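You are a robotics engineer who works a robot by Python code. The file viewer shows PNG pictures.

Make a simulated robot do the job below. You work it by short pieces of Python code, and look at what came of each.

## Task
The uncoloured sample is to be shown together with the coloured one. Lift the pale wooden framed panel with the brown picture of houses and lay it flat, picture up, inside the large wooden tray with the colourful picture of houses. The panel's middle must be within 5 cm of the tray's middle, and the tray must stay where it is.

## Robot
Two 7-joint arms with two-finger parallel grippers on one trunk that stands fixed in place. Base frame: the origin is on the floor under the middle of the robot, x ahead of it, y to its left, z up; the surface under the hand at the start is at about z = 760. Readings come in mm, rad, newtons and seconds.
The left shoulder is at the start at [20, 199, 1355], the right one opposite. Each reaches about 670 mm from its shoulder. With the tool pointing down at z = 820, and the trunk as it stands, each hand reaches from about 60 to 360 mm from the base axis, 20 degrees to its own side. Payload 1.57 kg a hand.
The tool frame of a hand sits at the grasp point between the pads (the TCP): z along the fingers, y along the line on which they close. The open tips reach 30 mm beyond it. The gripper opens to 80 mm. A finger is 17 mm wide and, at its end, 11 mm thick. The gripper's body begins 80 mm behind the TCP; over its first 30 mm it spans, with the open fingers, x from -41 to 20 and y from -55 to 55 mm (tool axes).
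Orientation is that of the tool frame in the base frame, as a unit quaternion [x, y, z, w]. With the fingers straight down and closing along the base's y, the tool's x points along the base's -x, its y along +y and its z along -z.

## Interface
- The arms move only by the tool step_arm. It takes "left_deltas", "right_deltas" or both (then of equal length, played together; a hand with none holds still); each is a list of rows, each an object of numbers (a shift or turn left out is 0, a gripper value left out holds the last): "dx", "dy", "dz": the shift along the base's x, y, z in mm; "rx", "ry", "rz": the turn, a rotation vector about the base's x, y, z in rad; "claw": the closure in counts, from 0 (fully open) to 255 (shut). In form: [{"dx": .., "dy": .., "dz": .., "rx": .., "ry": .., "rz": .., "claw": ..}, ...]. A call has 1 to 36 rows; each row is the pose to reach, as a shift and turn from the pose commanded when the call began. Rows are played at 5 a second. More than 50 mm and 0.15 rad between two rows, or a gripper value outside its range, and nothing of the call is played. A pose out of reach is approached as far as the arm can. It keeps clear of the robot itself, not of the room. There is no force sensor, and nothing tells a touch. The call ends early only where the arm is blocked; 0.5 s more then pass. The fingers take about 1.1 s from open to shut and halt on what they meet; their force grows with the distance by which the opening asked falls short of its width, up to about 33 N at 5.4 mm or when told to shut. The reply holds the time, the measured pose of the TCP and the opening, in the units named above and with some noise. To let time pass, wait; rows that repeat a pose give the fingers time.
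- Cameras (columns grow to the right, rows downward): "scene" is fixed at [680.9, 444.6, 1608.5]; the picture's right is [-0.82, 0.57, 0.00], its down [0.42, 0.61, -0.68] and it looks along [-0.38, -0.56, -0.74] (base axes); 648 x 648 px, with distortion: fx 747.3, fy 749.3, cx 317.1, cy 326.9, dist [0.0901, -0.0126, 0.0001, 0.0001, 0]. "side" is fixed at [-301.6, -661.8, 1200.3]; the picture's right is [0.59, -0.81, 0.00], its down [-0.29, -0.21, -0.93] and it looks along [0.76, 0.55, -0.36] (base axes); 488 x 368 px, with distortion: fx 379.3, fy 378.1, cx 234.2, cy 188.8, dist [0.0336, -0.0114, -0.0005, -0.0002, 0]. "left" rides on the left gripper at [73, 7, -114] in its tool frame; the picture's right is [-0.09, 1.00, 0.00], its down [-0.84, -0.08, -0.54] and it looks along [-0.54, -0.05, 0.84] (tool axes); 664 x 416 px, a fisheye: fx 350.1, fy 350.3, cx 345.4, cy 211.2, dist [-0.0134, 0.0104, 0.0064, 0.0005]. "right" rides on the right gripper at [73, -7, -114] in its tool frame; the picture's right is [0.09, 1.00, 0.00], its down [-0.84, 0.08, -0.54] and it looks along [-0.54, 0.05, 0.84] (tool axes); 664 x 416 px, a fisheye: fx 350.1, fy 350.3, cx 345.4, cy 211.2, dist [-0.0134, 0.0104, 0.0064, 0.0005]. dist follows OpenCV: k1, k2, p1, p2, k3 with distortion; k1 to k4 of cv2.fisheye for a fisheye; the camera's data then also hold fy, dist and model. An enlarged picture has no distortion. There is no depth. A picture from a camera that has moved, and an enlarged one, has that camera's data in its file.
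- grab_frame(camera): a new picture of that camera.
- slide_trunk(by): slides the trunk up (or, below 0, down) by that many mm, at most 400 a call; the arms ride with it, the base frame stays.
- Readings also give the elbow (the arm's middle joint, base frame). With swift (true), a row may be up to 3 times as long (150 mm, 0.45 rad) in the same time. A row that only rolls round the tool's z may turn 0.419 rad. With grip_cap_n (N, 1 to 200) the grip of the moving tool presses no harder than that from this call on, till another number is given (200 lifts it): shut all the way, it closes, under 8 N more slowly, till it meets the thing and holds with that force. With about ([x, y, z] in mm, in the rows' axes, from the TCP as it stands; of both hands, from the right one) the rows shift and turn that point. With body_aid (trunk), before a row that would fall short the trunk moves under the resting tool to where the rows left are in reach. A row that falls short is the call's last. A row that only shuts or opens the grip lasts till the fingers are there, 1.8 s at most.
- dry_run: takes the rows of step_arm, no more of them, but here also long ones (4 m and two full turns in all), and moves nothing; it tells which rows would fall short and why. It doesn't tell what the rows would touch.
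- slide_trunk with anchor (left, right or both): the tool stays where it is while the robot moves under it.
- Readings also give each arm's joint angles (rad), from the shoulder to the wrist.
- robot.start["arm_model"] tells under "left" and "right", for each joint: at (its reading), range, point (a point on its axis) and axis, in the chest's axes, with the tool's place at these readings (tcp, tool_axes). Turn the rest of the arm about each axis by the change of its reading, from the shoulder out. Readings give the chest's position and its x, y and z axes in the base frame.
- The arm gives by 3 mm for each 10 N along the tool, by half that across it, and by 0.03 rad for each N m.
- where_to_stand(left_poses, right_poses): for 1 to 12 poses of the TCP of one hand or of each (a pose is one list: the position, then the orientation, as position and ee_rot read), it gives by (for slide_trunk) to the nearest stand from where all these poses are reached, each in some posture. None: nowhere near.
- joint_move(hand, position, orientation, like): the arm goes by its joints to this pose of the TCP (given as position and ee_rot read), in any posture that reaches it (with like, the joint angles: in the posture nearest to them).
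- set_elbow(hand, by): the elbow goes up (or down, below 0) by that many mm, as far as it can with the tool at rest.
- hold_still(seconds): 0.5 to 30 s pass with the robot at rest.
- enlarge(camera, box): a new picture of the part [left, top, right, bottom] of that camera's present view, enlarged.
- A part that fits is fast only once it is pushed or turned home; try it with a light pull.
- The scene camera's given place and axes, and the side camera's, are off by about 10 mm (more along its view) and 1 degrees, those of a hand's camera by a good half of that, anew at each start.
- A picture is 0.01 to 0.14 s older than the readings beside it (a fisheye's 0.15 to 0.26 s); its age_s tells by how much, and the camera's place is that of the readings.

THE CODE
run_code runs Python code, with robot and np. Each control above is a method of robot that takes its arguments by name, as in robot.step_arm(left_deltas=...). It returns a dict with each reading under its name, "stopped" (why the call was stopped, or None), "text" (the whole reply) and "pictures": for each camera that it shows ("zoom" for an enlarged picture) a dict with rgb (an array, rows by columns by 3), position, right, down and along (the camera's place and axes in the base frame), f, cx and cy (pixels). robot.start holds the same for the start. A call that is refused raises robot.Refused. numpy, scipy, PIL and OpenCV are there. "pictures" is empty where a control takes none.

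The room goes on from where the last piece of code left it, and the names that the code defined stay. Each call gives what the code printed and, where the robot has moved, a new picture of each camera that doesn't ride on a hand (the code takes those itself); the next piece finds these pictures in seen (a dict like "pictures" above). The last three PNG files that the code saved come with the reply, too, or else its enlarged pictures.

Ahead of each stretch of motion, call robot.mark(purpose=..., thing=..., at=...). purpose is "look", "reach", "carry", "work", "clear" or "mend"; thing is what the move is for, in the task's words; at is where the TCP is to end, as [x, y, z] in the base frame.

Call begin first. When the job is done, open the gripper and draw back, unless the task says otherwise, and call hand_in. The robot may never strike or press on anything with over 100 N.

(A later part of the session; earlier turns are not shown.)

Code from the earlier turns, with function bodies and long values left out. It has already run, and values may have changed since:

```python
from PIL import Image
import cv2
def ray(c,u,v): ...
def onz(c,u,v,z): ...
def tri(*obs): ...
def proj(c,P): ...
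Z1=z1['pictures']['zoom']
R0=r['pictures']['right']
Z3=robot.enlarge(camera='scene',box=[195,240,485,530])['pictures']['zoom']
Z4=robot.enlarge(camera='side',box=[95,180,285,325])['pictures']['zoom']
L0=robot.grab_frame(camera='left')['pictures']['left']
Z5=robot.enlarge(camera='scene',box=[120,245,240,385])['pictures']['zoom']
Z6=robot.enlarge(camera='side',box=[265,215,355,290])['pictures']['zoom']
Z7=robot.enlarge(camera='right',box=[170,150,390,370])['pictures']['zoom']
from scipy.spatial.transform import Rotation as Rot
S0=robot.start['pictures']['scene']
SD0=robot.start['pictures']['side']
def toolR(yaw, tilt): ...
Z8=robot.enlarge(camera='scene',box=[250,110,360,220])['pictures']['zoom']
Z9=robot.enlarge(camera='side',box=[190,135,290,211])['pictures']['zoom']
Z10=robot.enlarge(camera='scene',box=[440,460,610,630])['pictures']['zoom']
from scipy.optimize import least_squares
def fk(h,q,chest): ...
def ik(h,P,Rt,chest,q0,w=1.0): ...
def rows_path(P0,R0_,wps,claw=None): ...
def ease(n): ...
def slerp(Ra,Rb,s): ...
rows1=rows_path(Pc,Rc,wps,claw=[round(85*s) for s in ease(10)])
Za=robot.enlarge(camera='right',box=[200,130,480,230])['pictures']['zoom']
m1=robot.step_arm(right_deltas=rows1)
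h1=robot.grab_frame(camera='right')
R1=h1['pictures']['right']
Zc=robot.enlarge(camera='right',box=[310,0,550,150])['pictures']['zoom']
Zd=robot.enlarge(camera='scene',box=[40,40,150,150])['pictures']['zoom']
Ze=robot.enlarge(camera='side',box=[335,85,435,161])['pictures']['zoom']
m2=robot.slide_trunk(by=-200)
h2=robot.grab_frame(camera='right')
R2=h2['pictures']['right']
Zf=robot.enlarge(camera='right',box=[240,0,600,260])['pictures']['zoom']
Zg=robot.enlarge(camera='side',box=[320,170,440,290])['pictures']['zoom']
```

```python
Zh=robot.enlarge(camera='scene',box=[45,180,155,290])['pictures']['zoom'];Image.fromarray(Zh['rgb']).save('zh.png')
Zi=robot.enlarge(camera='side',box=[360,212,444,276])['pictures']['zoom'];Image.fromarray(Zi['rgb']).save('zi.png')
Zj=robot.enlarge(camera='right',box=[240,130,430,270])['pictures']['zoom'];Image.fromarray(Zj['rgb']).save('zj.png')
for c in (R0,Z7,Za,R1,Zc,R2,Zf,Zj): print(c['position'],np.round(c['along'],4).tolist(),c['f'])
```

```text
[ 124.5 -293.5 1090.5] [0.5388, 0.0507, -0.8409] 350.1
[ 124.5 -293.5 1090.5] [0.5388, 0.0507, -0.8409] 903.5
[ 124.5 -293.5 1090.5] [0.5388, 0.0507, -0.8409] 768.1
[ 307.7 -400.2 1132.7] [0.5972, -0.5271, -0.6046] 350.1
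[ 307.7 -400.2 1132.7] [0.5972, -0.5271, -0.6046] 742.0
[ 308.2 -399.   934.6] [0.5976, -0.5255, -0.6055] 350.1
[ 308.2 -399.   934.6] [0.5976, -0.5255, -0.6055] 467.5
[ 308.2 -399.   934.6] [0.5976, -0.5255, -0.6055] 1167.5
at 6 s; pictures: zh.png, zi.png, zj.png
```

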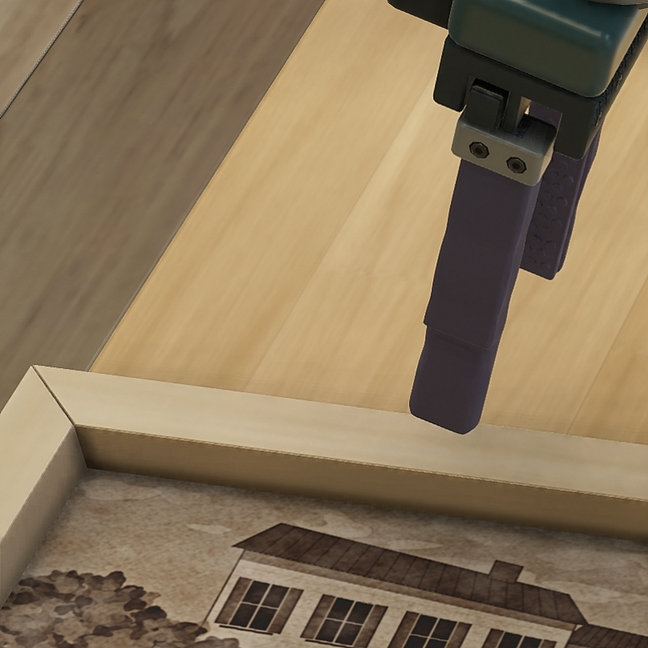

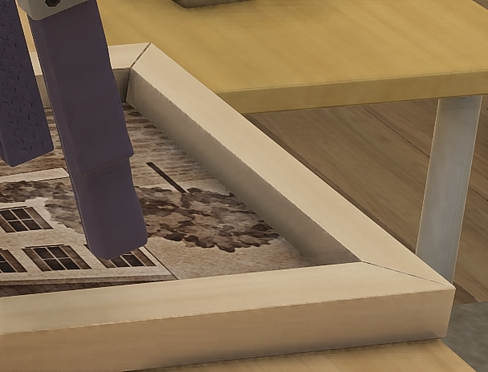

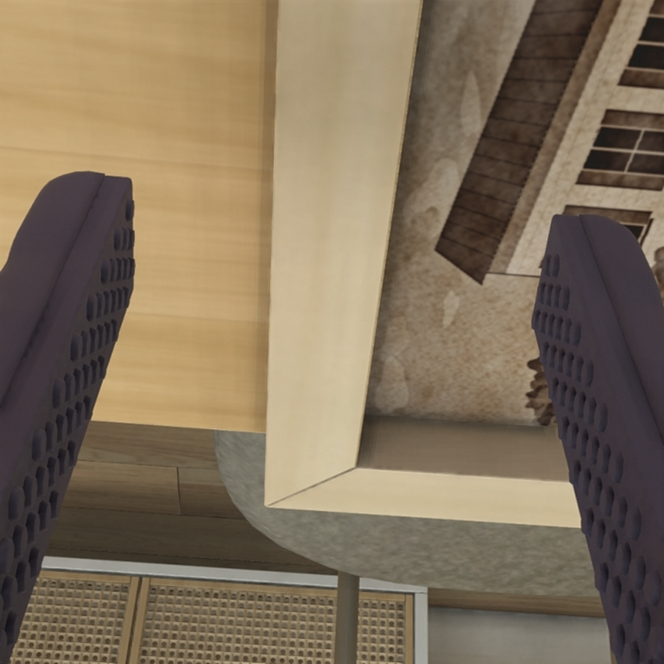

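```python
def pose_of(m,h='right'):
    return np.array(m[h+'_position'],float),Rot.from_quat(m[h+'_ee_rot']).as_matrix(),m[h+'_finger_gap']
poses={0:pose_of(robot.start),1:pose_of(m1),2:pose_of(m2),'L':pose_of(robot.start,'left')}
OB=[]
def add(c,g,sig=1.5,**kw):
    for k,v in kw.items(): OB.append((c,g,k,np.array(v,float),sig))
add(Z1,'scene',o1=(575,193),o2=(481,440),o3=(131,135),i1=(531,212),i2=(453,405),i3=(149,162),i4=(34,345),lamp=(377,354))
add(Z5,'scene',2,o1=(523,91),i1=(445,126),i2=(308,469),o2=(354,531),b2=(360,573),lamp=(171,377))
add(Zh,'scene',2,o3=(33,365),i3=(76,426),f3=(87,467),roof=(233,546),F_2_p_m=(552,279))
add(Zd,'scene',4,F_1_p_m=(444,442))
add(Z8,'scene',3,F_0_m_m=(177,418),F_0_p_m=(233,399))
add(Z10,'scene',4,F_L_m_m=(68,254),F_L_p_m=(124,217))
add(Z3,'scene',tA=(146,39),tB=(563,68),tC=(579,574),tD=(42,544),tlamp=(437,191),ttrunk=(401,531))
add(Z6,'side',2,o1=(197,298),b1=(196,342),i1=(231,262),o2=(64,66),i2=(119,82),lamp=(271,144))
add(Zi,'side',2,o3=(455,287),b3=(447,336),i3=(361,261),o4=(151,42),i4=(131,67),f4=(127,103),F_2_p_p=(14,166),F_2_m_p=(53,149))
add(Z9,'side',3,F_0_p_p=(107,292),F_0_m_p=(133,278))
add(Ze,'side',4,F_1_p_p=(189,298),F_1_m_p=(227,283))
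add(Z4,'side',tA=(454,237),tB=(28,302),tC=(52,64),tD=(332,37),tlamp=(153,225),ttrunk=(154,87))
add(Z7,'r0',2,o2=(581,364),i2=(515,361),o4=(186,602),i4=(180,569),lamp=(361,348))
add(Za,'r0',2,o2=(381,568),i2=(329,564),tA=(162,224),F_0_p_m=(121,274),F_0_m_m=(126,344),F_0_p_p=(531,309),F_0_m_p=(514,377))
add(R0,'r0',1.5,tlamp=(512,55),tC=(656,208))
add(Zc,'r1',4,o3=(47,476),i3=(90,445),o4=(400,507),i4=(380,472),f4=(374,455),roof=(124,319))
add(Zj,'r2',2.5,o3=(265,506),i3=(357,467),f3=(365,415),roof=(435,249),F_2_p_m=(131,178),F_2_m_m=(134,285),F_2_p_p=(554,215),F_2_m_p=(532,322))
add(Zf,'r2',2,o4=(433,571),i4=(420,553),f4=(414,533),lamp=(574,206))
names=['cx','cy','yaw','L','W','w','zt','zf','zb','la','lb','ra','rb','tx','ty','tyaw','TL','TW','tz','tzf','l1','l2','k1','k2','hw','dl','tip']
x0=np.r_[[471,-421,-44.8,300,208,22,780,762,758,-60,30,80,-60,258,-99,50.2,410,300,797,775,148,-131,332,65,8.5,0.5,30],np.zeros(18+24)]
def corr(c,g,x):
    e=x[27:]
    c=dict(c);Rm=np.stack([c['right'],c['down'],c['along']],1);p=np.array(c['position'],float)
    d=e[0:6] if g=='scene' else e[6:12] if g=='side' else e[12:18]
    p=p+Rm@d[:3];Rm=Rm@Rot.from_rotvec(d[3:]).as_matrix()
    if g[0]=='r' and g[1:].isdigit():
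        k=int(g[1]);d=e[18+6*k:24+6*k];P=poses[k][0];Q=Rot.from_rotvec(d[3:]).as_matrix()
        p=P+d[:3]+Q@(p-P);Rm=Q@Rm
    c['position']=p;c['right'],c['down'],c['along']=Rm.T
    return c
def point(k,x):
    v=dict(zip(names,x));e=x[27:]
    a=np.array([np.cos(np.radians(v['yaw'])),np.sin(np.radians(v['yaw'])),0]);b=np.array([-a[1],a[0],0]);c0=np.array([v['cx'],v['cy'],0])
    if k[0]=='F':
        _,pi,sx,sy=k.split('_');j=3 if pi=='L' else int(pi);P,Rm,gp=poses['L' if pi=='L' else j];d=e[18+6*j:24+6*j]
        return P+d[:3]+Rot.from_rotvec(d[3:]).as_matrix()@Rm@np.array([v['hw']*(1 if sx=='p' else -1),(gp/2+v['dl'])*(1 if sy=='p' else -1),v['tip']])
    if k=='lamp': return c0+a*v['la']+b*v['lb']+[0,0,v['zf']]
    if k=='roof': return c0+a*v['ra']+b*v['rb']+[0,0,v['zf']]
    if k=='tlamp': return np.array([v['l1'],v['l2'],v['tzf']])
    if k=='ttrunk': return np.array([v['k1'],v['k2'],v['tzf']])
    if k[0]=='t':
        a=np.array([np.cos(np.radians(v['tyaw'])),np.sin(np.radians(v['tyaw'])),0]);b=np.array([-a[1],a[0],0])
        s=dict(A=(-1,-1),B=(-1,1),C=(1,1),D=(1,-1))[k[1]]
        return np.array([v['tx'],v['ty'],v['tz']])+a*s[0]*v['TL']/2+b*s[1]*v['TW']/2
    s={'1':(-1,-1),'2':(-1,1),'3':(1,-1),'4':(1,1)}[k[1]];w=v['w'] if k[0] in 'if' else 0
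    z=v['zt'] if k[0] in 'oi' else v['zf'] if k[0]=='f' else v['zb']
    return c0+a*s[0]*(v['L']/2-w)+b*s[1]*(v['W']/2-w)+[0,0,z]
sig=np.r_[[8]*3,[.012]*3,[8]*3,[.012]*3,[4]*3,[.008]*3,([.7]*3+[.002]*3)*4]
def res(x):
    r=[(proj(corr(c,g,x),point(k,x))[0]-uv)/s for c,g,k,uv,s in OB]
    return np.r_[np.concatenate(r),x[27:]/sig,(x[24]-8.5)/.7,(x[25]-.5)/1,(x[26]-30)/.7]
sol=least_squares(res,x0,x_scale='jac',loss='soft_l1');X=sol.x
cov=np.linalg.inv(sol.jac.T@sol.jac);sd=np.sqrt(np.diag(cov))
for n,a,b in zip(names,X,sd): print(n,round(a,1),'+-',round(b,1))
print(np.round(X[27:].reshape(-1,6),3).tolist())
rr=res(X)[:2*len(OB)].reshape(-1,2);print('rms',np.sqrt((rr**2).mean()))
for o,r_ in zip(OB,rr):
    if np.abs(r_).max()>1.5: print(o[1],o[2],r_)
```

```text
cx 459.4 +- 0.8
cy -413.3 +- 0.8
yaw -44.5 +- 0.1
L 291.3 +- 0.8
W 203.9 +- 0.6
w 21.7 +- 0.3
zt 780.9 +- 1.1
zf 764.9 +- 1.1
zb 760.8 +- 1.2
la -62.5 +- 0.5
lb 36.9 +- 0.5
ra 68.2 +- 8.1
rb -67.8 +- 1.5
tx 251.4 +- 1.2
ty -97.5 +- 1.5
tyaw 50.3 +- 0.2
TL 407.7 +- 3.1
TW 296.0 +- 1.2
tz 800.0 +- 1.3
tzf 778.3 +- 1.4
l1 140.5 +- 1.2
l2 -131.1 +- 1.2
k1 321.7 +- 1.3
k2 64.5 +- 1.3
hw 7.9 +- 0.2
dl 0.8 +- 0.3
tip 29.9 +- 0.7
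[[-4.843, -3.798, 11.832, 0.004, 0.011, -0.009], [-2.449, -1.995, 9.722, 0.001, -0.007, 0.006], [1.88, 0.856, 3.929, -0.002, 0.011, 0.001], [0.384, -0.128, -0.425, 0.001, 0.0, 0.0], [-0.111, 0.253, 0.428, 0.0, -0.0, 0.0], [-0.094, -0.387, 0.019, -0.001, 0.0, -0.002], [-0.163, 0.262, 0.002, 0.0, 0.0, -0.0]]
rms 1.8073962193403845
scene roof [ 14.8 -10.8]
scene tC [3.4 4. ]
scene tD [-0.3 -6.8]
r0 F_0_p_m [2.9 0.3]
r0 F_0_m_m [2.6 1.3]
r0 F_0_p_p [4.1 0.3]
r0 F_0_m_p [3.9 0.2]
r1 roof [0.7 2.8]
r2 f3 [-2.7 -0.9]
r2 roof [1.1 6.9]
r2 F_2_m_m [-1.7  0.1]
r2 F_2_m_p [-1.  -1.7]
at 6 s; pictures: none, as the robot has not moved
```

```python
OB=[(c,g,k,(np.array([280,523.]) if (g=='scene' and k=='roof') else uv),s) for c,g,k,uv,s in OB]
sol=least_squares(res,X,x_scale='jac',loss='soft_l1');X=sol.x;V=dict(zip(names,X))
print({k:round(float(v),1) for k,v in V.items()})
a=np.array([np.cos(np.radians(V['yaw'])),np.sin(np.radians(V['yaw'])),0]);b=np.array([-a[1],a[0],0])
PC=np.array([V['cx'],V['cy'],0])
G=PC-b*(V['W']-V['w'])/2-a*8+[0,0,V['zf']+1.5+30.9]
Rg=toolR(V['yaw'],20)
P2,Rm2,_=pose_of(m2);Rr2=Rot.from_matrix(Rm2)
print(G,G-P2,(Rg*Rr2.inv()).as_rotvec(degrees=True))
assert np.abs((G-P2)[:2]).max()<5 and 795<G[2]<800
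wps=[(P2+(G-P2)*s,slerp(Rr2,Rg,s)) for s in (0.2,0.5,0.75,0.92,1)]
rows2=rows_path(P2,Rr2,wps,claw=[95,105,115,120,120])
d=robot.dry_run(right_deltas=rows2)['text'];print(d)
if 'every row' in d:
    robot.mark(purpose='reach',thing='pale wooden framed panel with the brown picture of houses',at=[round(float(v)) for v in G])
    m3=robot.step_arm(right_deltas=rows2);print(m3['text'])
    Zk=robot.enlarge(camera='right',box=[240,90,430,270])['pictures']['zoom'];Image.fromarray(Zk['rgb']).save('zk.png')
    Zl=robot.enlarge(camera='side',box=[345,230,429,294])['pictures']['zoom'];Image.fromarray(Zl['rgb']).save('zl.png')
    Zm=robot.enlarge(camera='scene',box=[75,200,185,310])['pictures']['zoom'];Image.fromarray(Zm['rgb']).save('zm.png')
```

```text
{'cx': 459.5, 'cy': -413.3, 'yaw': -44.5, 'L': 291.3, 'W': 203.9, 'w': 21.7, 'zt': 780.8, 'zf': 765.1, 'zb': 760.8, 'la': -62.6, 'lb': 36.9, 'ra': 63.2, 'rb': -69.0, 'tx': 251.4, 'ty': -97.4, 'tyaw': 50.3, 'TL': 407.8, 'TW': 296.0, 'tz': 800.0, 'tzf': 778.3, 'l1': 140.5, 'l2': -131.0, 'k1': 321.8, 'k2': 64.5, 'hw': 7.9, 'dl': 0.8, 'tip': 29.9}
[ 389.9 -472.6  797.5] [  0.7  -1.2 -55.8] [-0.1 -0.   0.3]
every row is in reach
time_s: 7.3
left_position: [397.9, 294.9, 868.0]
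left_ee_rot: [-0.001, 1.0, 0.001, 0.0]
left_finger_gap: 80.0
left_joint angles: [1.075, 0.822, -1.086, 1.304, 1.223, -1.585, 0.398]
left_elbow: [183.0, 359.2, 1081.6]
right_position: [390.1, -473.7, 796.3]
right_ee_rot: [0.373, 0.912, -0.066, 0.159]
right_finger_gap: 42.0
right_joint angles: [0.501, 0.791, -0.26, 1.07, 0.613, -1.253, 0.627]
right_elbow: [121.7, -362.2, 1017.2]
right joints allow a turn about the tool's z of: [3.316, -3.84]
trunk travel left (down, up): [-530.0, 710.0]
chest position: [-0.2, -0.4, 1158.1]
chest axes: [[1.0, 0.0, 0.0001], [0.0, 1.0, -0.0001], [-0.0001, 0.0001, 1.0]]
at 7 s; pictures: scene, side, zk.png, zl.png, zm.png
```

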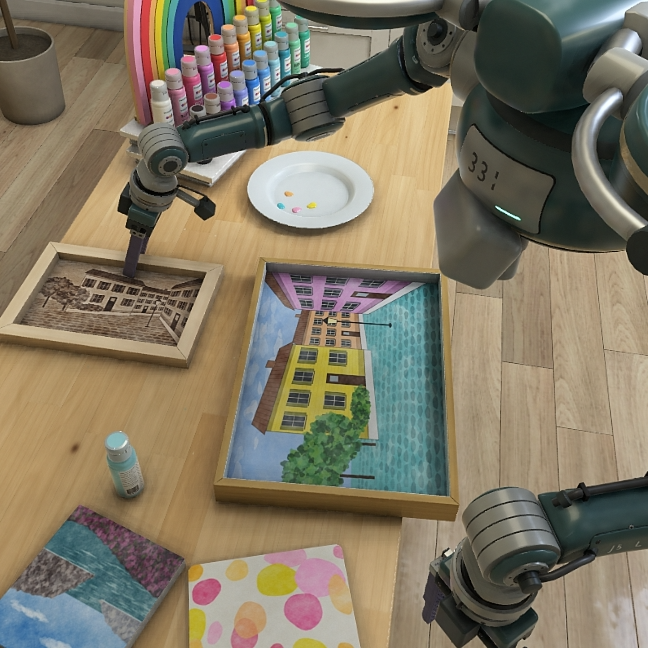

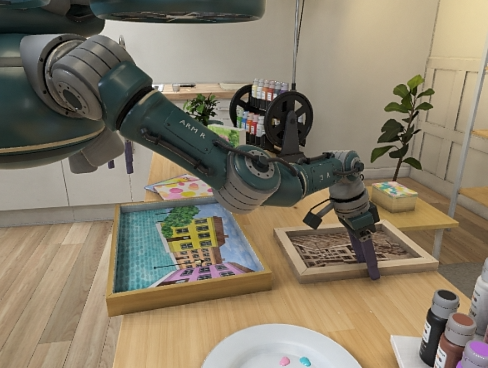

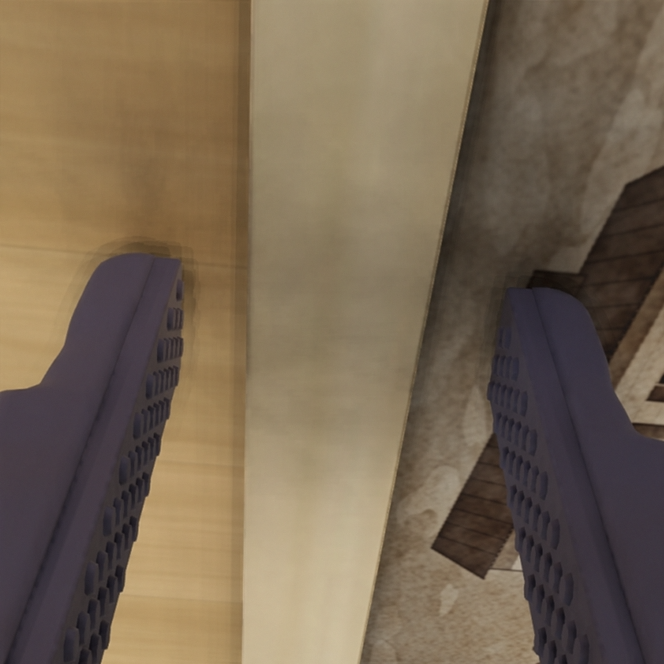

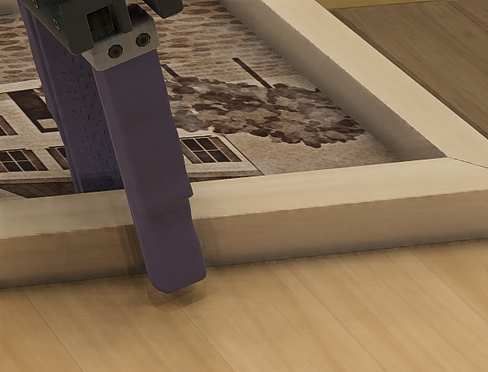

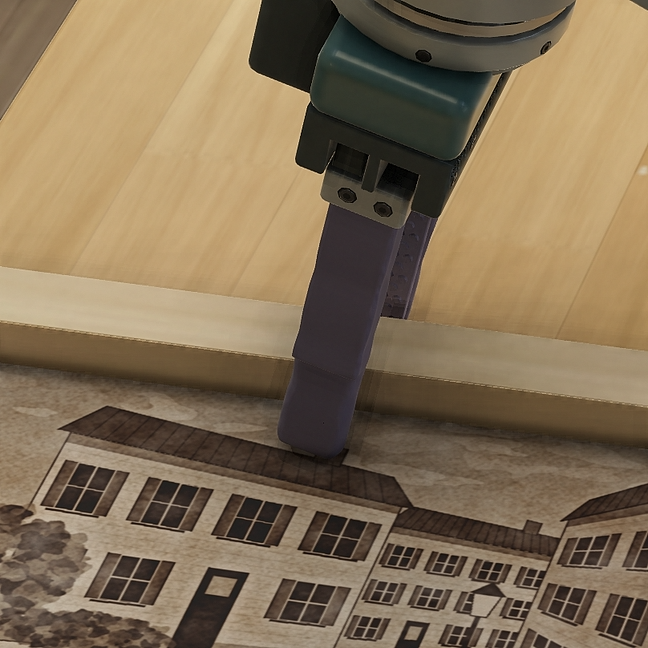

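```python
print('belly block low point',tri((corr(S0,'scene',X),482,288),(corr(SD0,'side',X),82,173)))
a2=np.array([np.cos(np.radians(V['tyaw'])),np.sin(np.radians(V['tyaw'])),0]);b2=np.array([-a2[1],a2[0],0])
TC=np.array([V['tx'],V['ty'],0])
off_a=(G-PC)@a;off_b=(G-PC)@b
def tcp_for(centre,yaw,z):
    aa=np.array([np.cos(np.radians(yaw)),np.sin(np.radians(yaw)),0]);bb=np.array([-aa[1],aa[0],0])
    p=centre+aa*off_a+bb*off_b;p[2]=z;return p
PL=tcp_for(TC,V['tyaw'],G[2]+V['tzf']-V['zb']);print(PL)
ZC=G[2]+75
wps=[(G+[0,0,dz],Rg) for dz in (10,35,60,75)]
for s in ease(18):
    yw=V['yaw']+(V['tyaw']-V['yaw'])*s
    wps.append((tcp_for(PC+(TC-PC)*s,yw,ZC),toolR(yw,20)))
wps+=[(PL+[0,0,dz],toolR(V['tyaw'],20)) for dz in (30,0)]
d=robot.dry_run(right_deltas=rows_path(G,Rg,wps))['text'];print(d)
if 'every row' in d:
    robot.mark(purpose='reach',thing='pale wooden framed panel with the brown picture of houses',at=[round(float(v)) for v in G])
    m4=robot.step_arm(right_deltas=[dict(claw=255)]);print(m4['right_finger_gap'],m4['right_position'],m4['stopped'])
    R4=robot.grab_frame(camera='right')['pictures']['right'];Image.fromarray(R4['rgb']).save('r4.png')
    if 15<m4['right_finger_gap']<25:
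        robot.mark(purpose='carry',thing='pale wooden framed panel with the brown picture of houses',at=[round(float(v)) for v in PL])
        m5=robot.step_arm(right_deltas=[dict(dz=v) for v in (3,11,24,40,56,68,75)]);print(m5['text'])
        R5=robot.grab_frame(camera='right')['pictures']['right'];Image.fromarray(R5['rgb']).save('r5.png')
        Zn=robot.enlarge(camera='side',box=[260,160,460,310])['pictures']['zoom'];Image.fromarray(Zn['rgb']).save('zn.png')
```

```text
belly block low point (array([113.5,  10.7, 958.1]), [11.2, 11.2])
[ 316.4 -161.7  815.1]
every row is in reach
21.3 [390.5, -474.1, 796.3] None
time_s: 10.1
left_position: [397.6, 295.1, 867.9]
left_ee_rot: [-0.001, 1.0, 0.001, 0.0]
left_finger_gap: 80.0
left_joint angles: [1.075, 0.822, -1.086, 1.304, 1.223, -1.585, 0.398]
left_elbow: [183.0, 359.2, 1081.6]
right_position: [389.3, -471.9, 872.5]
right_ee_rot: [0.371, 0.912, -0.071, 0.159]
right_finger_gap: 21.3
right_joint angles: [0.552, 0.892, -0.218, 1.292, 0.663, -1.515, 0.668]
right_elbow: [122.6, -383.3, 1042.2]
right joints allow a turn about the tool's z of: [3.491, -3.84]
trunk travel left (down, up): [-530.0, 710.0]
chest position: [-0.5, -0.2, 1158.0]
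chest axes: [[1.0, 0.0, -0.0002], [0.0, 1.0, 0.0001], [0.0002, -0.0001, 1.0]]
at 10 s; pictures: scene, side, r4.png, r5.png, zn.png
```

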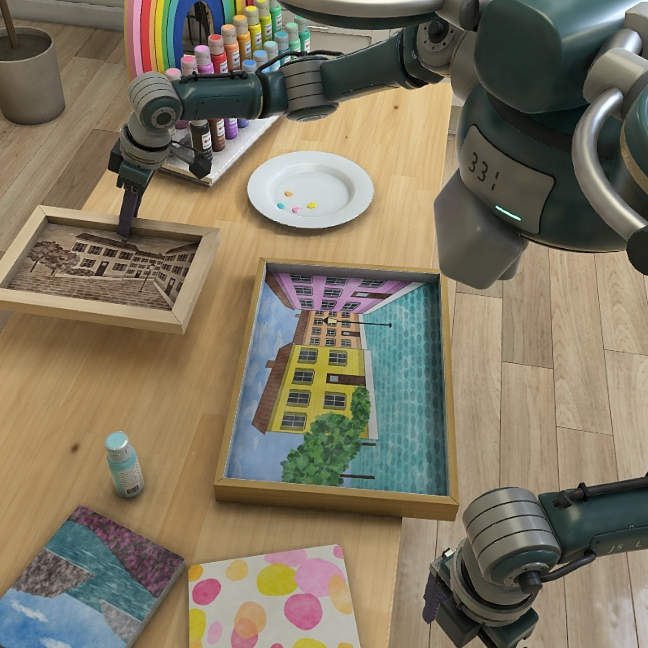

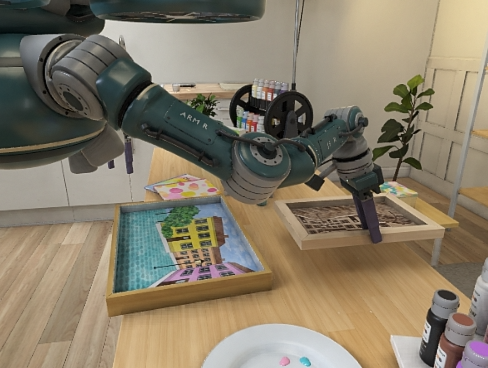

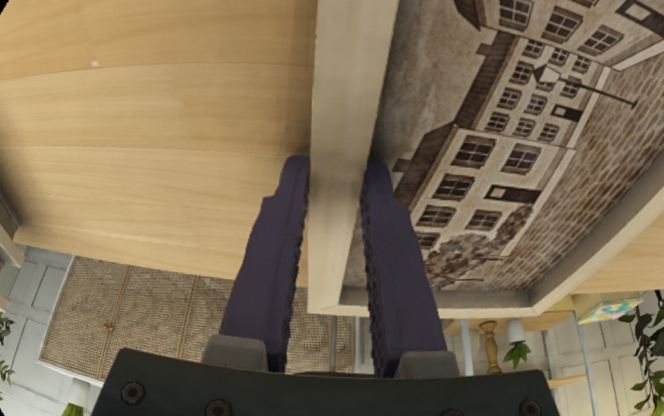

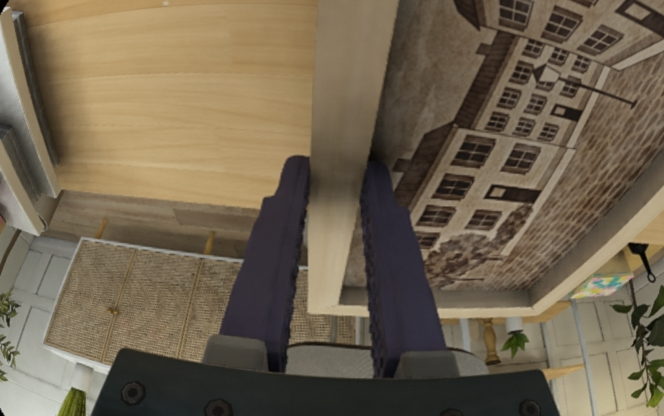

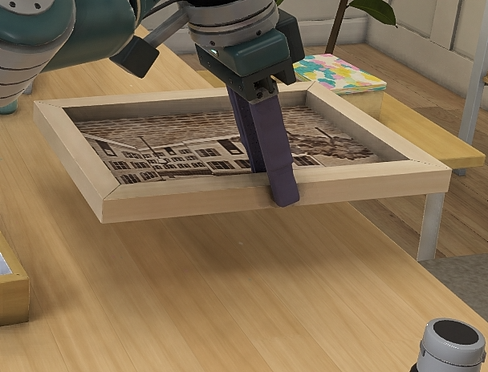

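```python
P5=G+[0,0,75]
wps=[]
n=20;t=np.arange(1,n+1)/n;ss=3*t**2-2*t**3
for i,s in enumerate(ss):
    yw=V['yaw']+(V['tyaw']-V['yaw'])*s
    wps.append((tcp_for(PC+(TC-PC)*s,yw,ZC-{17:2,18:6,19:13}.get(i,0)),toolR(yw,20)))
Rp=toolR(V['tyaw'],20)
wps+=[(PL+[0,0,dz],Rp) for dz in (34,23,15,12)]
rows6=rows_path(P5,Rg,wps)
d=robot.dry_run(right_deltas=rows6)['text'];print(d)
if 'every row' in d:
    robot.mark(purpose='carry',thing='pale wooden framed panel with the brown picture of houses',at=[round(float(v)) for v in PL])
    m6=robot.step_arm(right_deltas=rows6);print(m6['text'])
    R6=robot.grab_frame(camera='right')['pictures']['right'];Image.fromarray(R6['rgb']).save('r6.png')
    Zo=robot.enlarge(camera='scene',box=[195,240,485,530])['pictures']['zoom'];Image.fromarray(Zo['rgb']).save('zo.png')
    Zp=robot.enlarge(camera='side',box=[95,180,285,325])['pictures']['zoom'];Image.fromarray(Zp['rgb']).save('zp.png')
```

```text
every row is in reach
time_s: 15.3
left_position: [397.7, 295.1, 867.9]
left_ee_rot: [-0.001, 1.0, 0.001, 0.0]
left_finger_gap: 80.0
left_joint angles: [1.075, 0.822, -1.086, 1.304, 1.223, -1.585, 0.398]
left_elbow: [183.0, 359.2, 1081.6]
right_position: [315.2, -162.7, 825.3]
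right_ee_rot: [-0.42, 0.891, 0.072, 0.156]
right_finger_gap: 21.3
right_joint angles: [0.319, 0.771, -0.592, 2.051, 0.874, -1.447, -0.113]
right_elbow: [98.9, -355.2, 993.1]
right joints allow a turn about the tool's z of: [4.014, -3.142]
trunk travel left (down, up): [-530.0, 710.0]
chest position: [-0.3, -0.2, 1158.0]
chest axes: [[1.0, 0.0, 0.0], [0.0, 1.0, 0.0001], [0.0, -0.0001, 1.0]]
at 15 s; pictures: scene, side, r6.png, zo.png, zp.png
```

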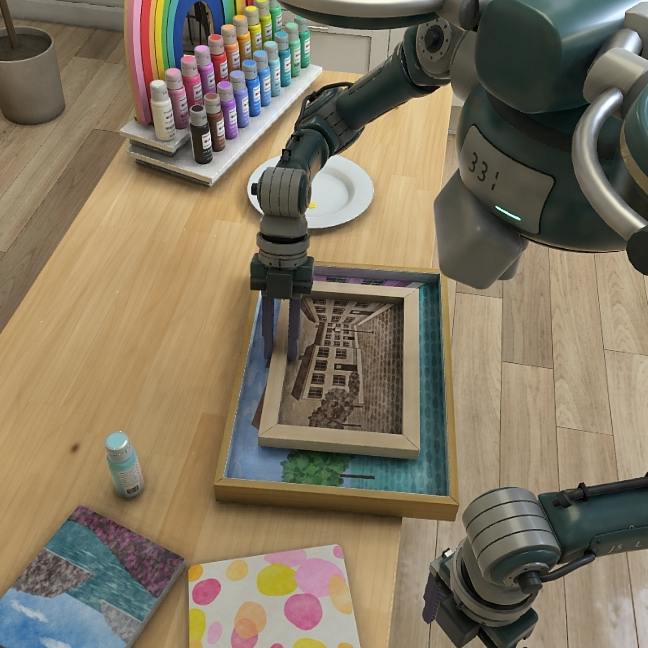

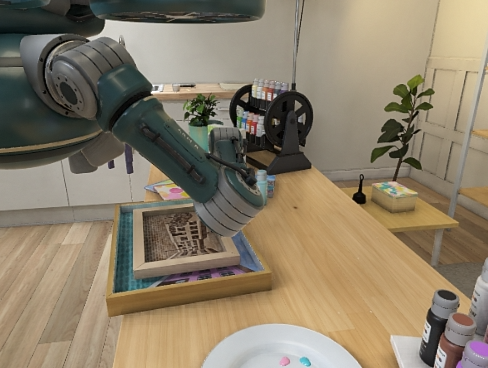

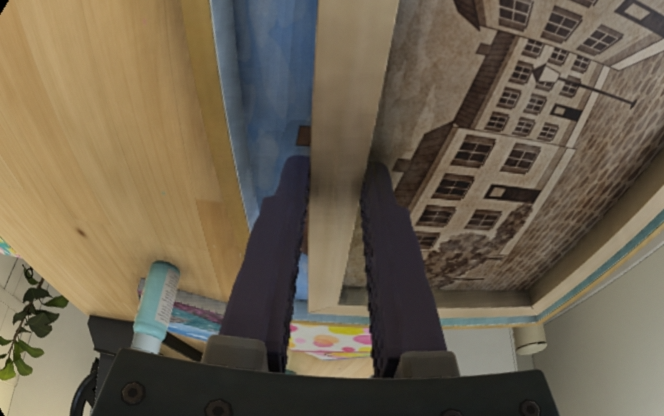

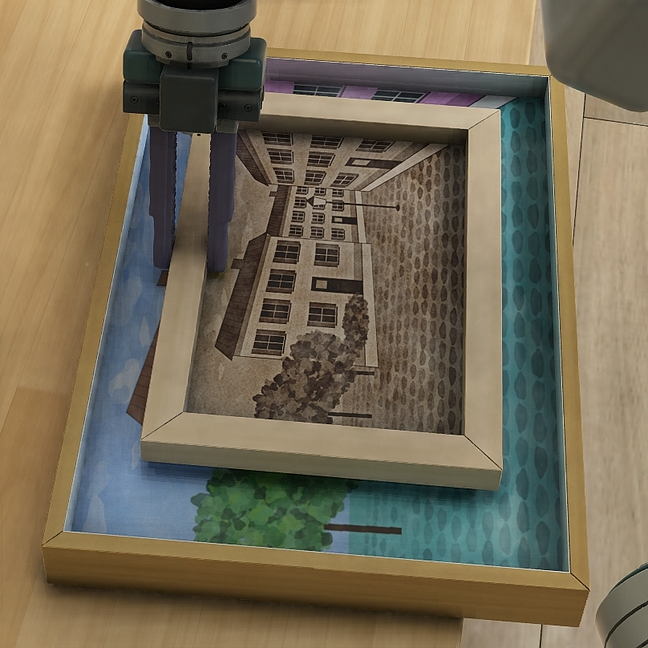

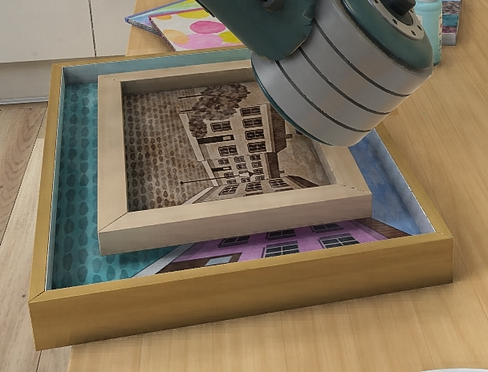

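```python
cs=corr(Zo,'scene',X);cd=corr(Zp,'side',X)
o2=tri((cs,500,109),(cd,99,231));o4=tri((cs,501,469),(cd,98,75));print(o2,o4)
print('floor',tri((corr(Z3,'scene',X),437,191),(corr(Z4,'side',X),153,225)),tri((cs,401,531),(corr(Z4,'side',X),154,87)),tri((corr(Z3,'scene',X),160,270),(corr(Z4,'side',X),342,147)))
o3=onz(cs,141,439,810);print(o3,(o3+o2[0])/2)
print('tray',[onz(cs,u,v,800) for u,v in [(42,544),(589,590)]],[onz(corr(Z3,'scene',X),u,v,800) for u,v in [(146,39),(563,68)]])
P6,Rm6,_=pose_of(m6);print((Rot.from_matrix(Rm6)*Rp.inv()).as_rotvec(degrees=True),(Rot.from_matrix(Rm6)*Rp.inv()).as_rotvec(degrees=True)@a2)
P4,Rm4,_=pose_of(m4);print((Rot.from_matrix(Rm4)*Rg.inv()).as_rotvec(degrees=True))
```

```text
(array([  79. , -144.7,  810.6]), [0.6, 0.6]) (array([264.2,  78.3, 809.4]), [0.1, 0.1])
floor (array([ 140.8, -130.7,  778.4]), [0.3, 0.3]) (array([321.9,  64.5, 778.4]), [0.4, 0.4]) (array([ 331.5, -174.6,  778.5]), [1.0, 1.0])
[420.9 -51.7 810. ] [250.  -98.2 810.3]
tray [array([498.5, -29.3, 800. ]), array([269.5, 160.1, 800. ])] [array([ 234.9, -348.1,  800. ]), array([   6.8, -159.2,  800. ])]
[-0.3  0.   0.1] -0.15705892204131883
[-0.3  0.1  0.2]
at 15 s; pictures: none, as the robot has not moved
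```

```python
robot.mark(purpose='carry',thing='pale wooden framed panel with the brown picture of houses',at=[315,-163,813])
m7=robot.step_arm(right_deltas=[dict(dz=v) for v in (-4,-8,-11,-12)]);print(m7['right_position'],m7['right_finger_gap'],m7['stopped'])
R7=robot.grab_frame(camera='right')['pictures']['right'];Image.fromarray(R7['rgb']).save('r7.png')
Zq=robot.enlarge(camera='side',box=[95,180,285,325])['pictures']['zoom'];Image.fromarray(Zq['rgb']).save('zq.png')
if m7['stopped'] is None and 811<m7['right_position'][2]<816:
    robot.mark(purpose='clear',thing='pale wooden framed panel with the brown picture of houses',at=[315,-163,813])
    m8=robot.step_arm(right_deltas=[dict(claw=120)]);print(m8['right_position'],m8['right_finger_gap'],m8['stopped'])
    R8=robot.grab_frame(camera='right')['pictures']['right'];Image.fromarray(R8['rgb']).save('r8.png')
    if m8['right_finger_gap']>35:
        up=[(0,0,8,120),(0,0,26,120),(2,-2,52,100),(8,-12,80,60),(17,-32,104,20),(27,-58,122,0),(35,-80,133,0),(38,-90,137,0)]
        rows9=[dict(dx=x,dy=y,dz=z,claw=c) for x,y,z,c in up]
        d=robot.dry_run(right_deltas=rows9)['text'];print(d)
        if 'every row' in d:
            robot.mark(purpose='clear',thing='pale wooden framed panel with the brown picture of houses',at=[353,-253,950])
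            m9=robot.step_arm(right_deltas=rows9);print(m9['text'])
```

```text
[314.3, -162.0, 813.8] 21.3 None
[315.1, -161.9, 814.9] 42.5 None
every row is in reach
time_s: 19.2
left_position: [397.8, 295.0, 867.9]
left_ee_rot: [-0.001, 1.0, 0.001, 0.0]
left_finger_gap: 80.0
left_joint angles: [1.075, 0.822, -1.086, 1.304, 1.223, -1.585, 0.398]
left_elbow: [183.0, 359.2, 1081.6]
right_position: [354.1, -251.7, 950.3]
right_ee_rot: [-0.42, 0.891, 0.075, 0.157]
right_finger_gap: 80.2
right_joint angles: [0.621, 0.962, -0.346, 1.913, 1.304, -1.714, -0.304]
right_elbow: [125.6, -390.1, 1054.8]
right joints allow a turn about the tool's z of: [3.316, -2.618]
trunk travel left (down, up): [-530.0, 710.0]
chest position: [-0.3, -0.3, 1158.0]
chest axes: [[1.0, 0.0, 0.0], [0.0, 1.0, 0.0], [0.0, 0.0, 1.0]]
at 19 s; pictures: scene, side, r7.png, zq.png, r8.png
```

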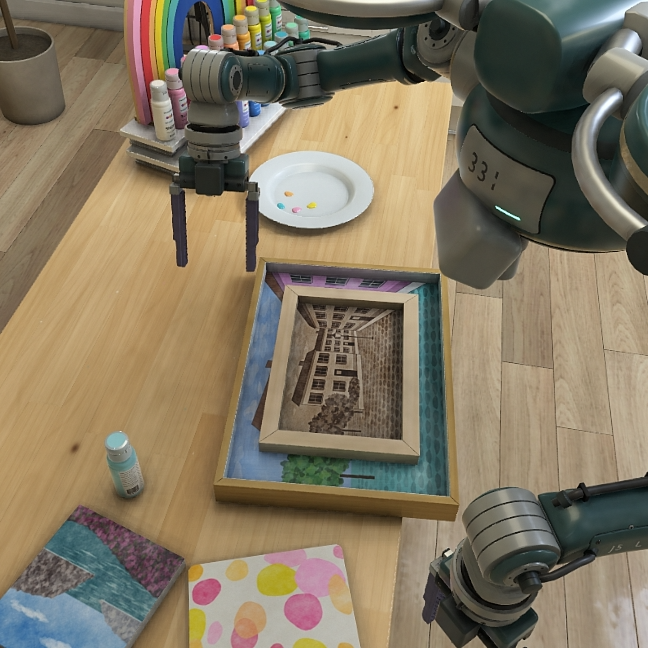

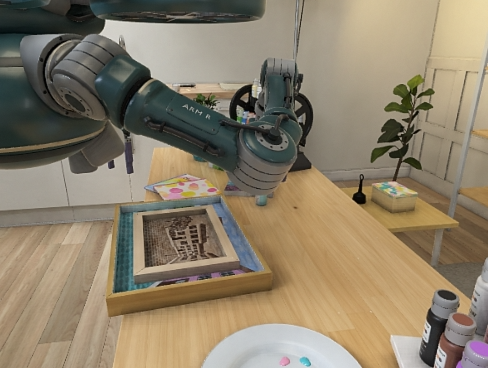

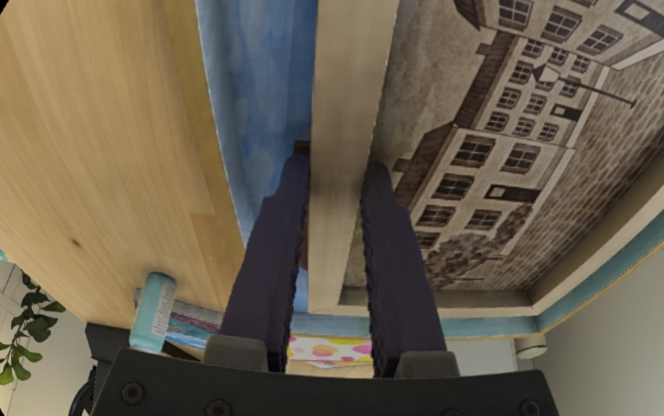

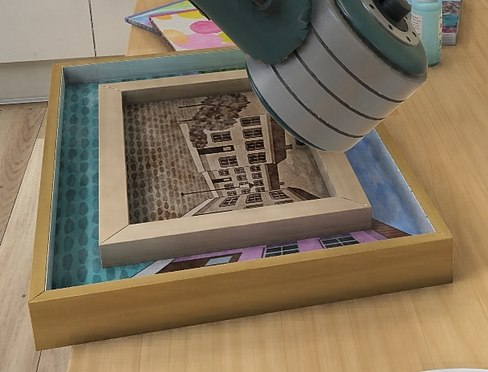

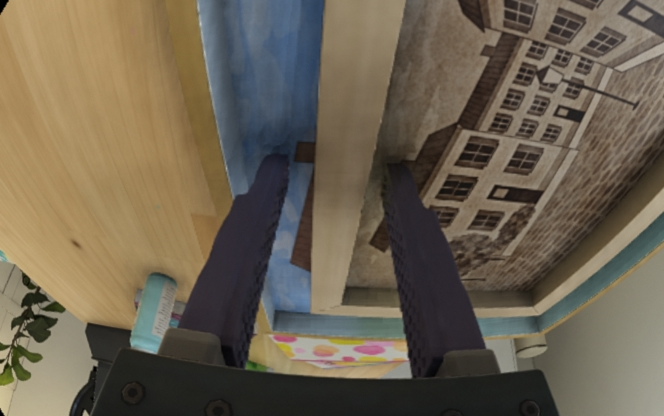

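```python
Zr=robot.enlarge(camera='scene',box=[195,240,485,530])['pictures']['zoom'];Image.fromarray(Zr['rgb']).save('zr.png')
Zs=robot.enlarge(camera='side',box=[95,180,285,325])['pictures']['zoom'];Image.fromarray(Zs['rgb']).save('zs.png')
cs=corr(seen['scene'],'scene',X)
pp=np.array([onz(cs,u,v,798.5) for u,v in [(286,286),(418,294),(419,455),(259,442)]])
tt=np.array([onz(corr(Zr,'scene',X),u,v,800) for u,v in [(146,39),(563,68),(589,590),(42,544)]])
print(pp.mean(0),tt.mean(0),np.linalg.norm((pp.mean(0)-tt.mean(0))[:2]))
g=lambda c:cv2.cvtColor(c['rgb'],cv2.COLOR_RGB2GRAY)
for nm,A_,B_,pts in (('scene',Z3,Zr,[(146,39),(45,546),(401,531)]),('side',Z4,Zs,[(454,237),(30,302),(54,66)])):
    p0=np.array(pts,np.float32)[:,None];p1,st,_=cv2.calcOpticalFlowPyrLK(g(A_),g(B_),p0,None,winSize=(25,25),maxLevel=1)
    print(nm,'tray shift px',(p1-p0)[:,0].round(2).tolist())
```

```text
[249.7 -96.5 798.5] [252.5 -94.1 800. ] 3.5920752853740354
scene tray shift px [[-30.280000686645508, -40.310001373291016], [0.5899999737739563, -0.46000000834465027], [0.36000001430511475, -0.10000000149011612]]
side tray shift px [[-7.960000038146973, -5.619999885559082], [0.029999999329447746, 0.009999999776482582], [0.09000000357627869, -0.14000000059604645]]
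at 19 s; pictures: zr.png, zs.png
```

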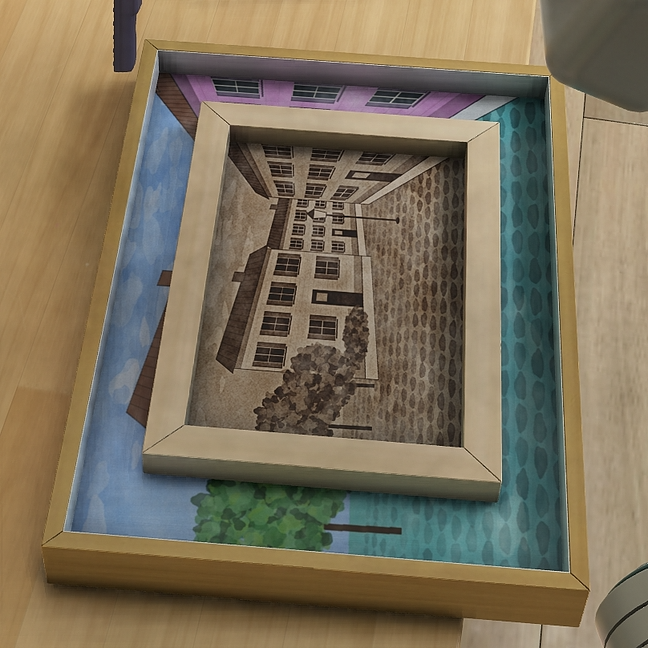

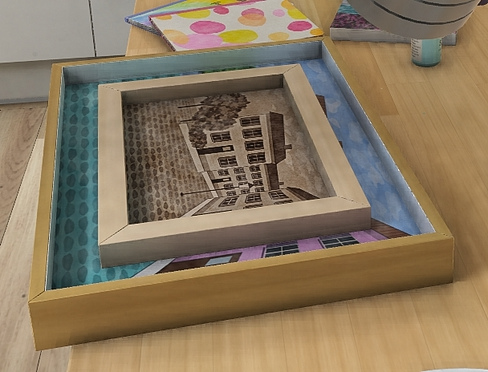

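Request:
hand_in()

```text
Handed in.
```

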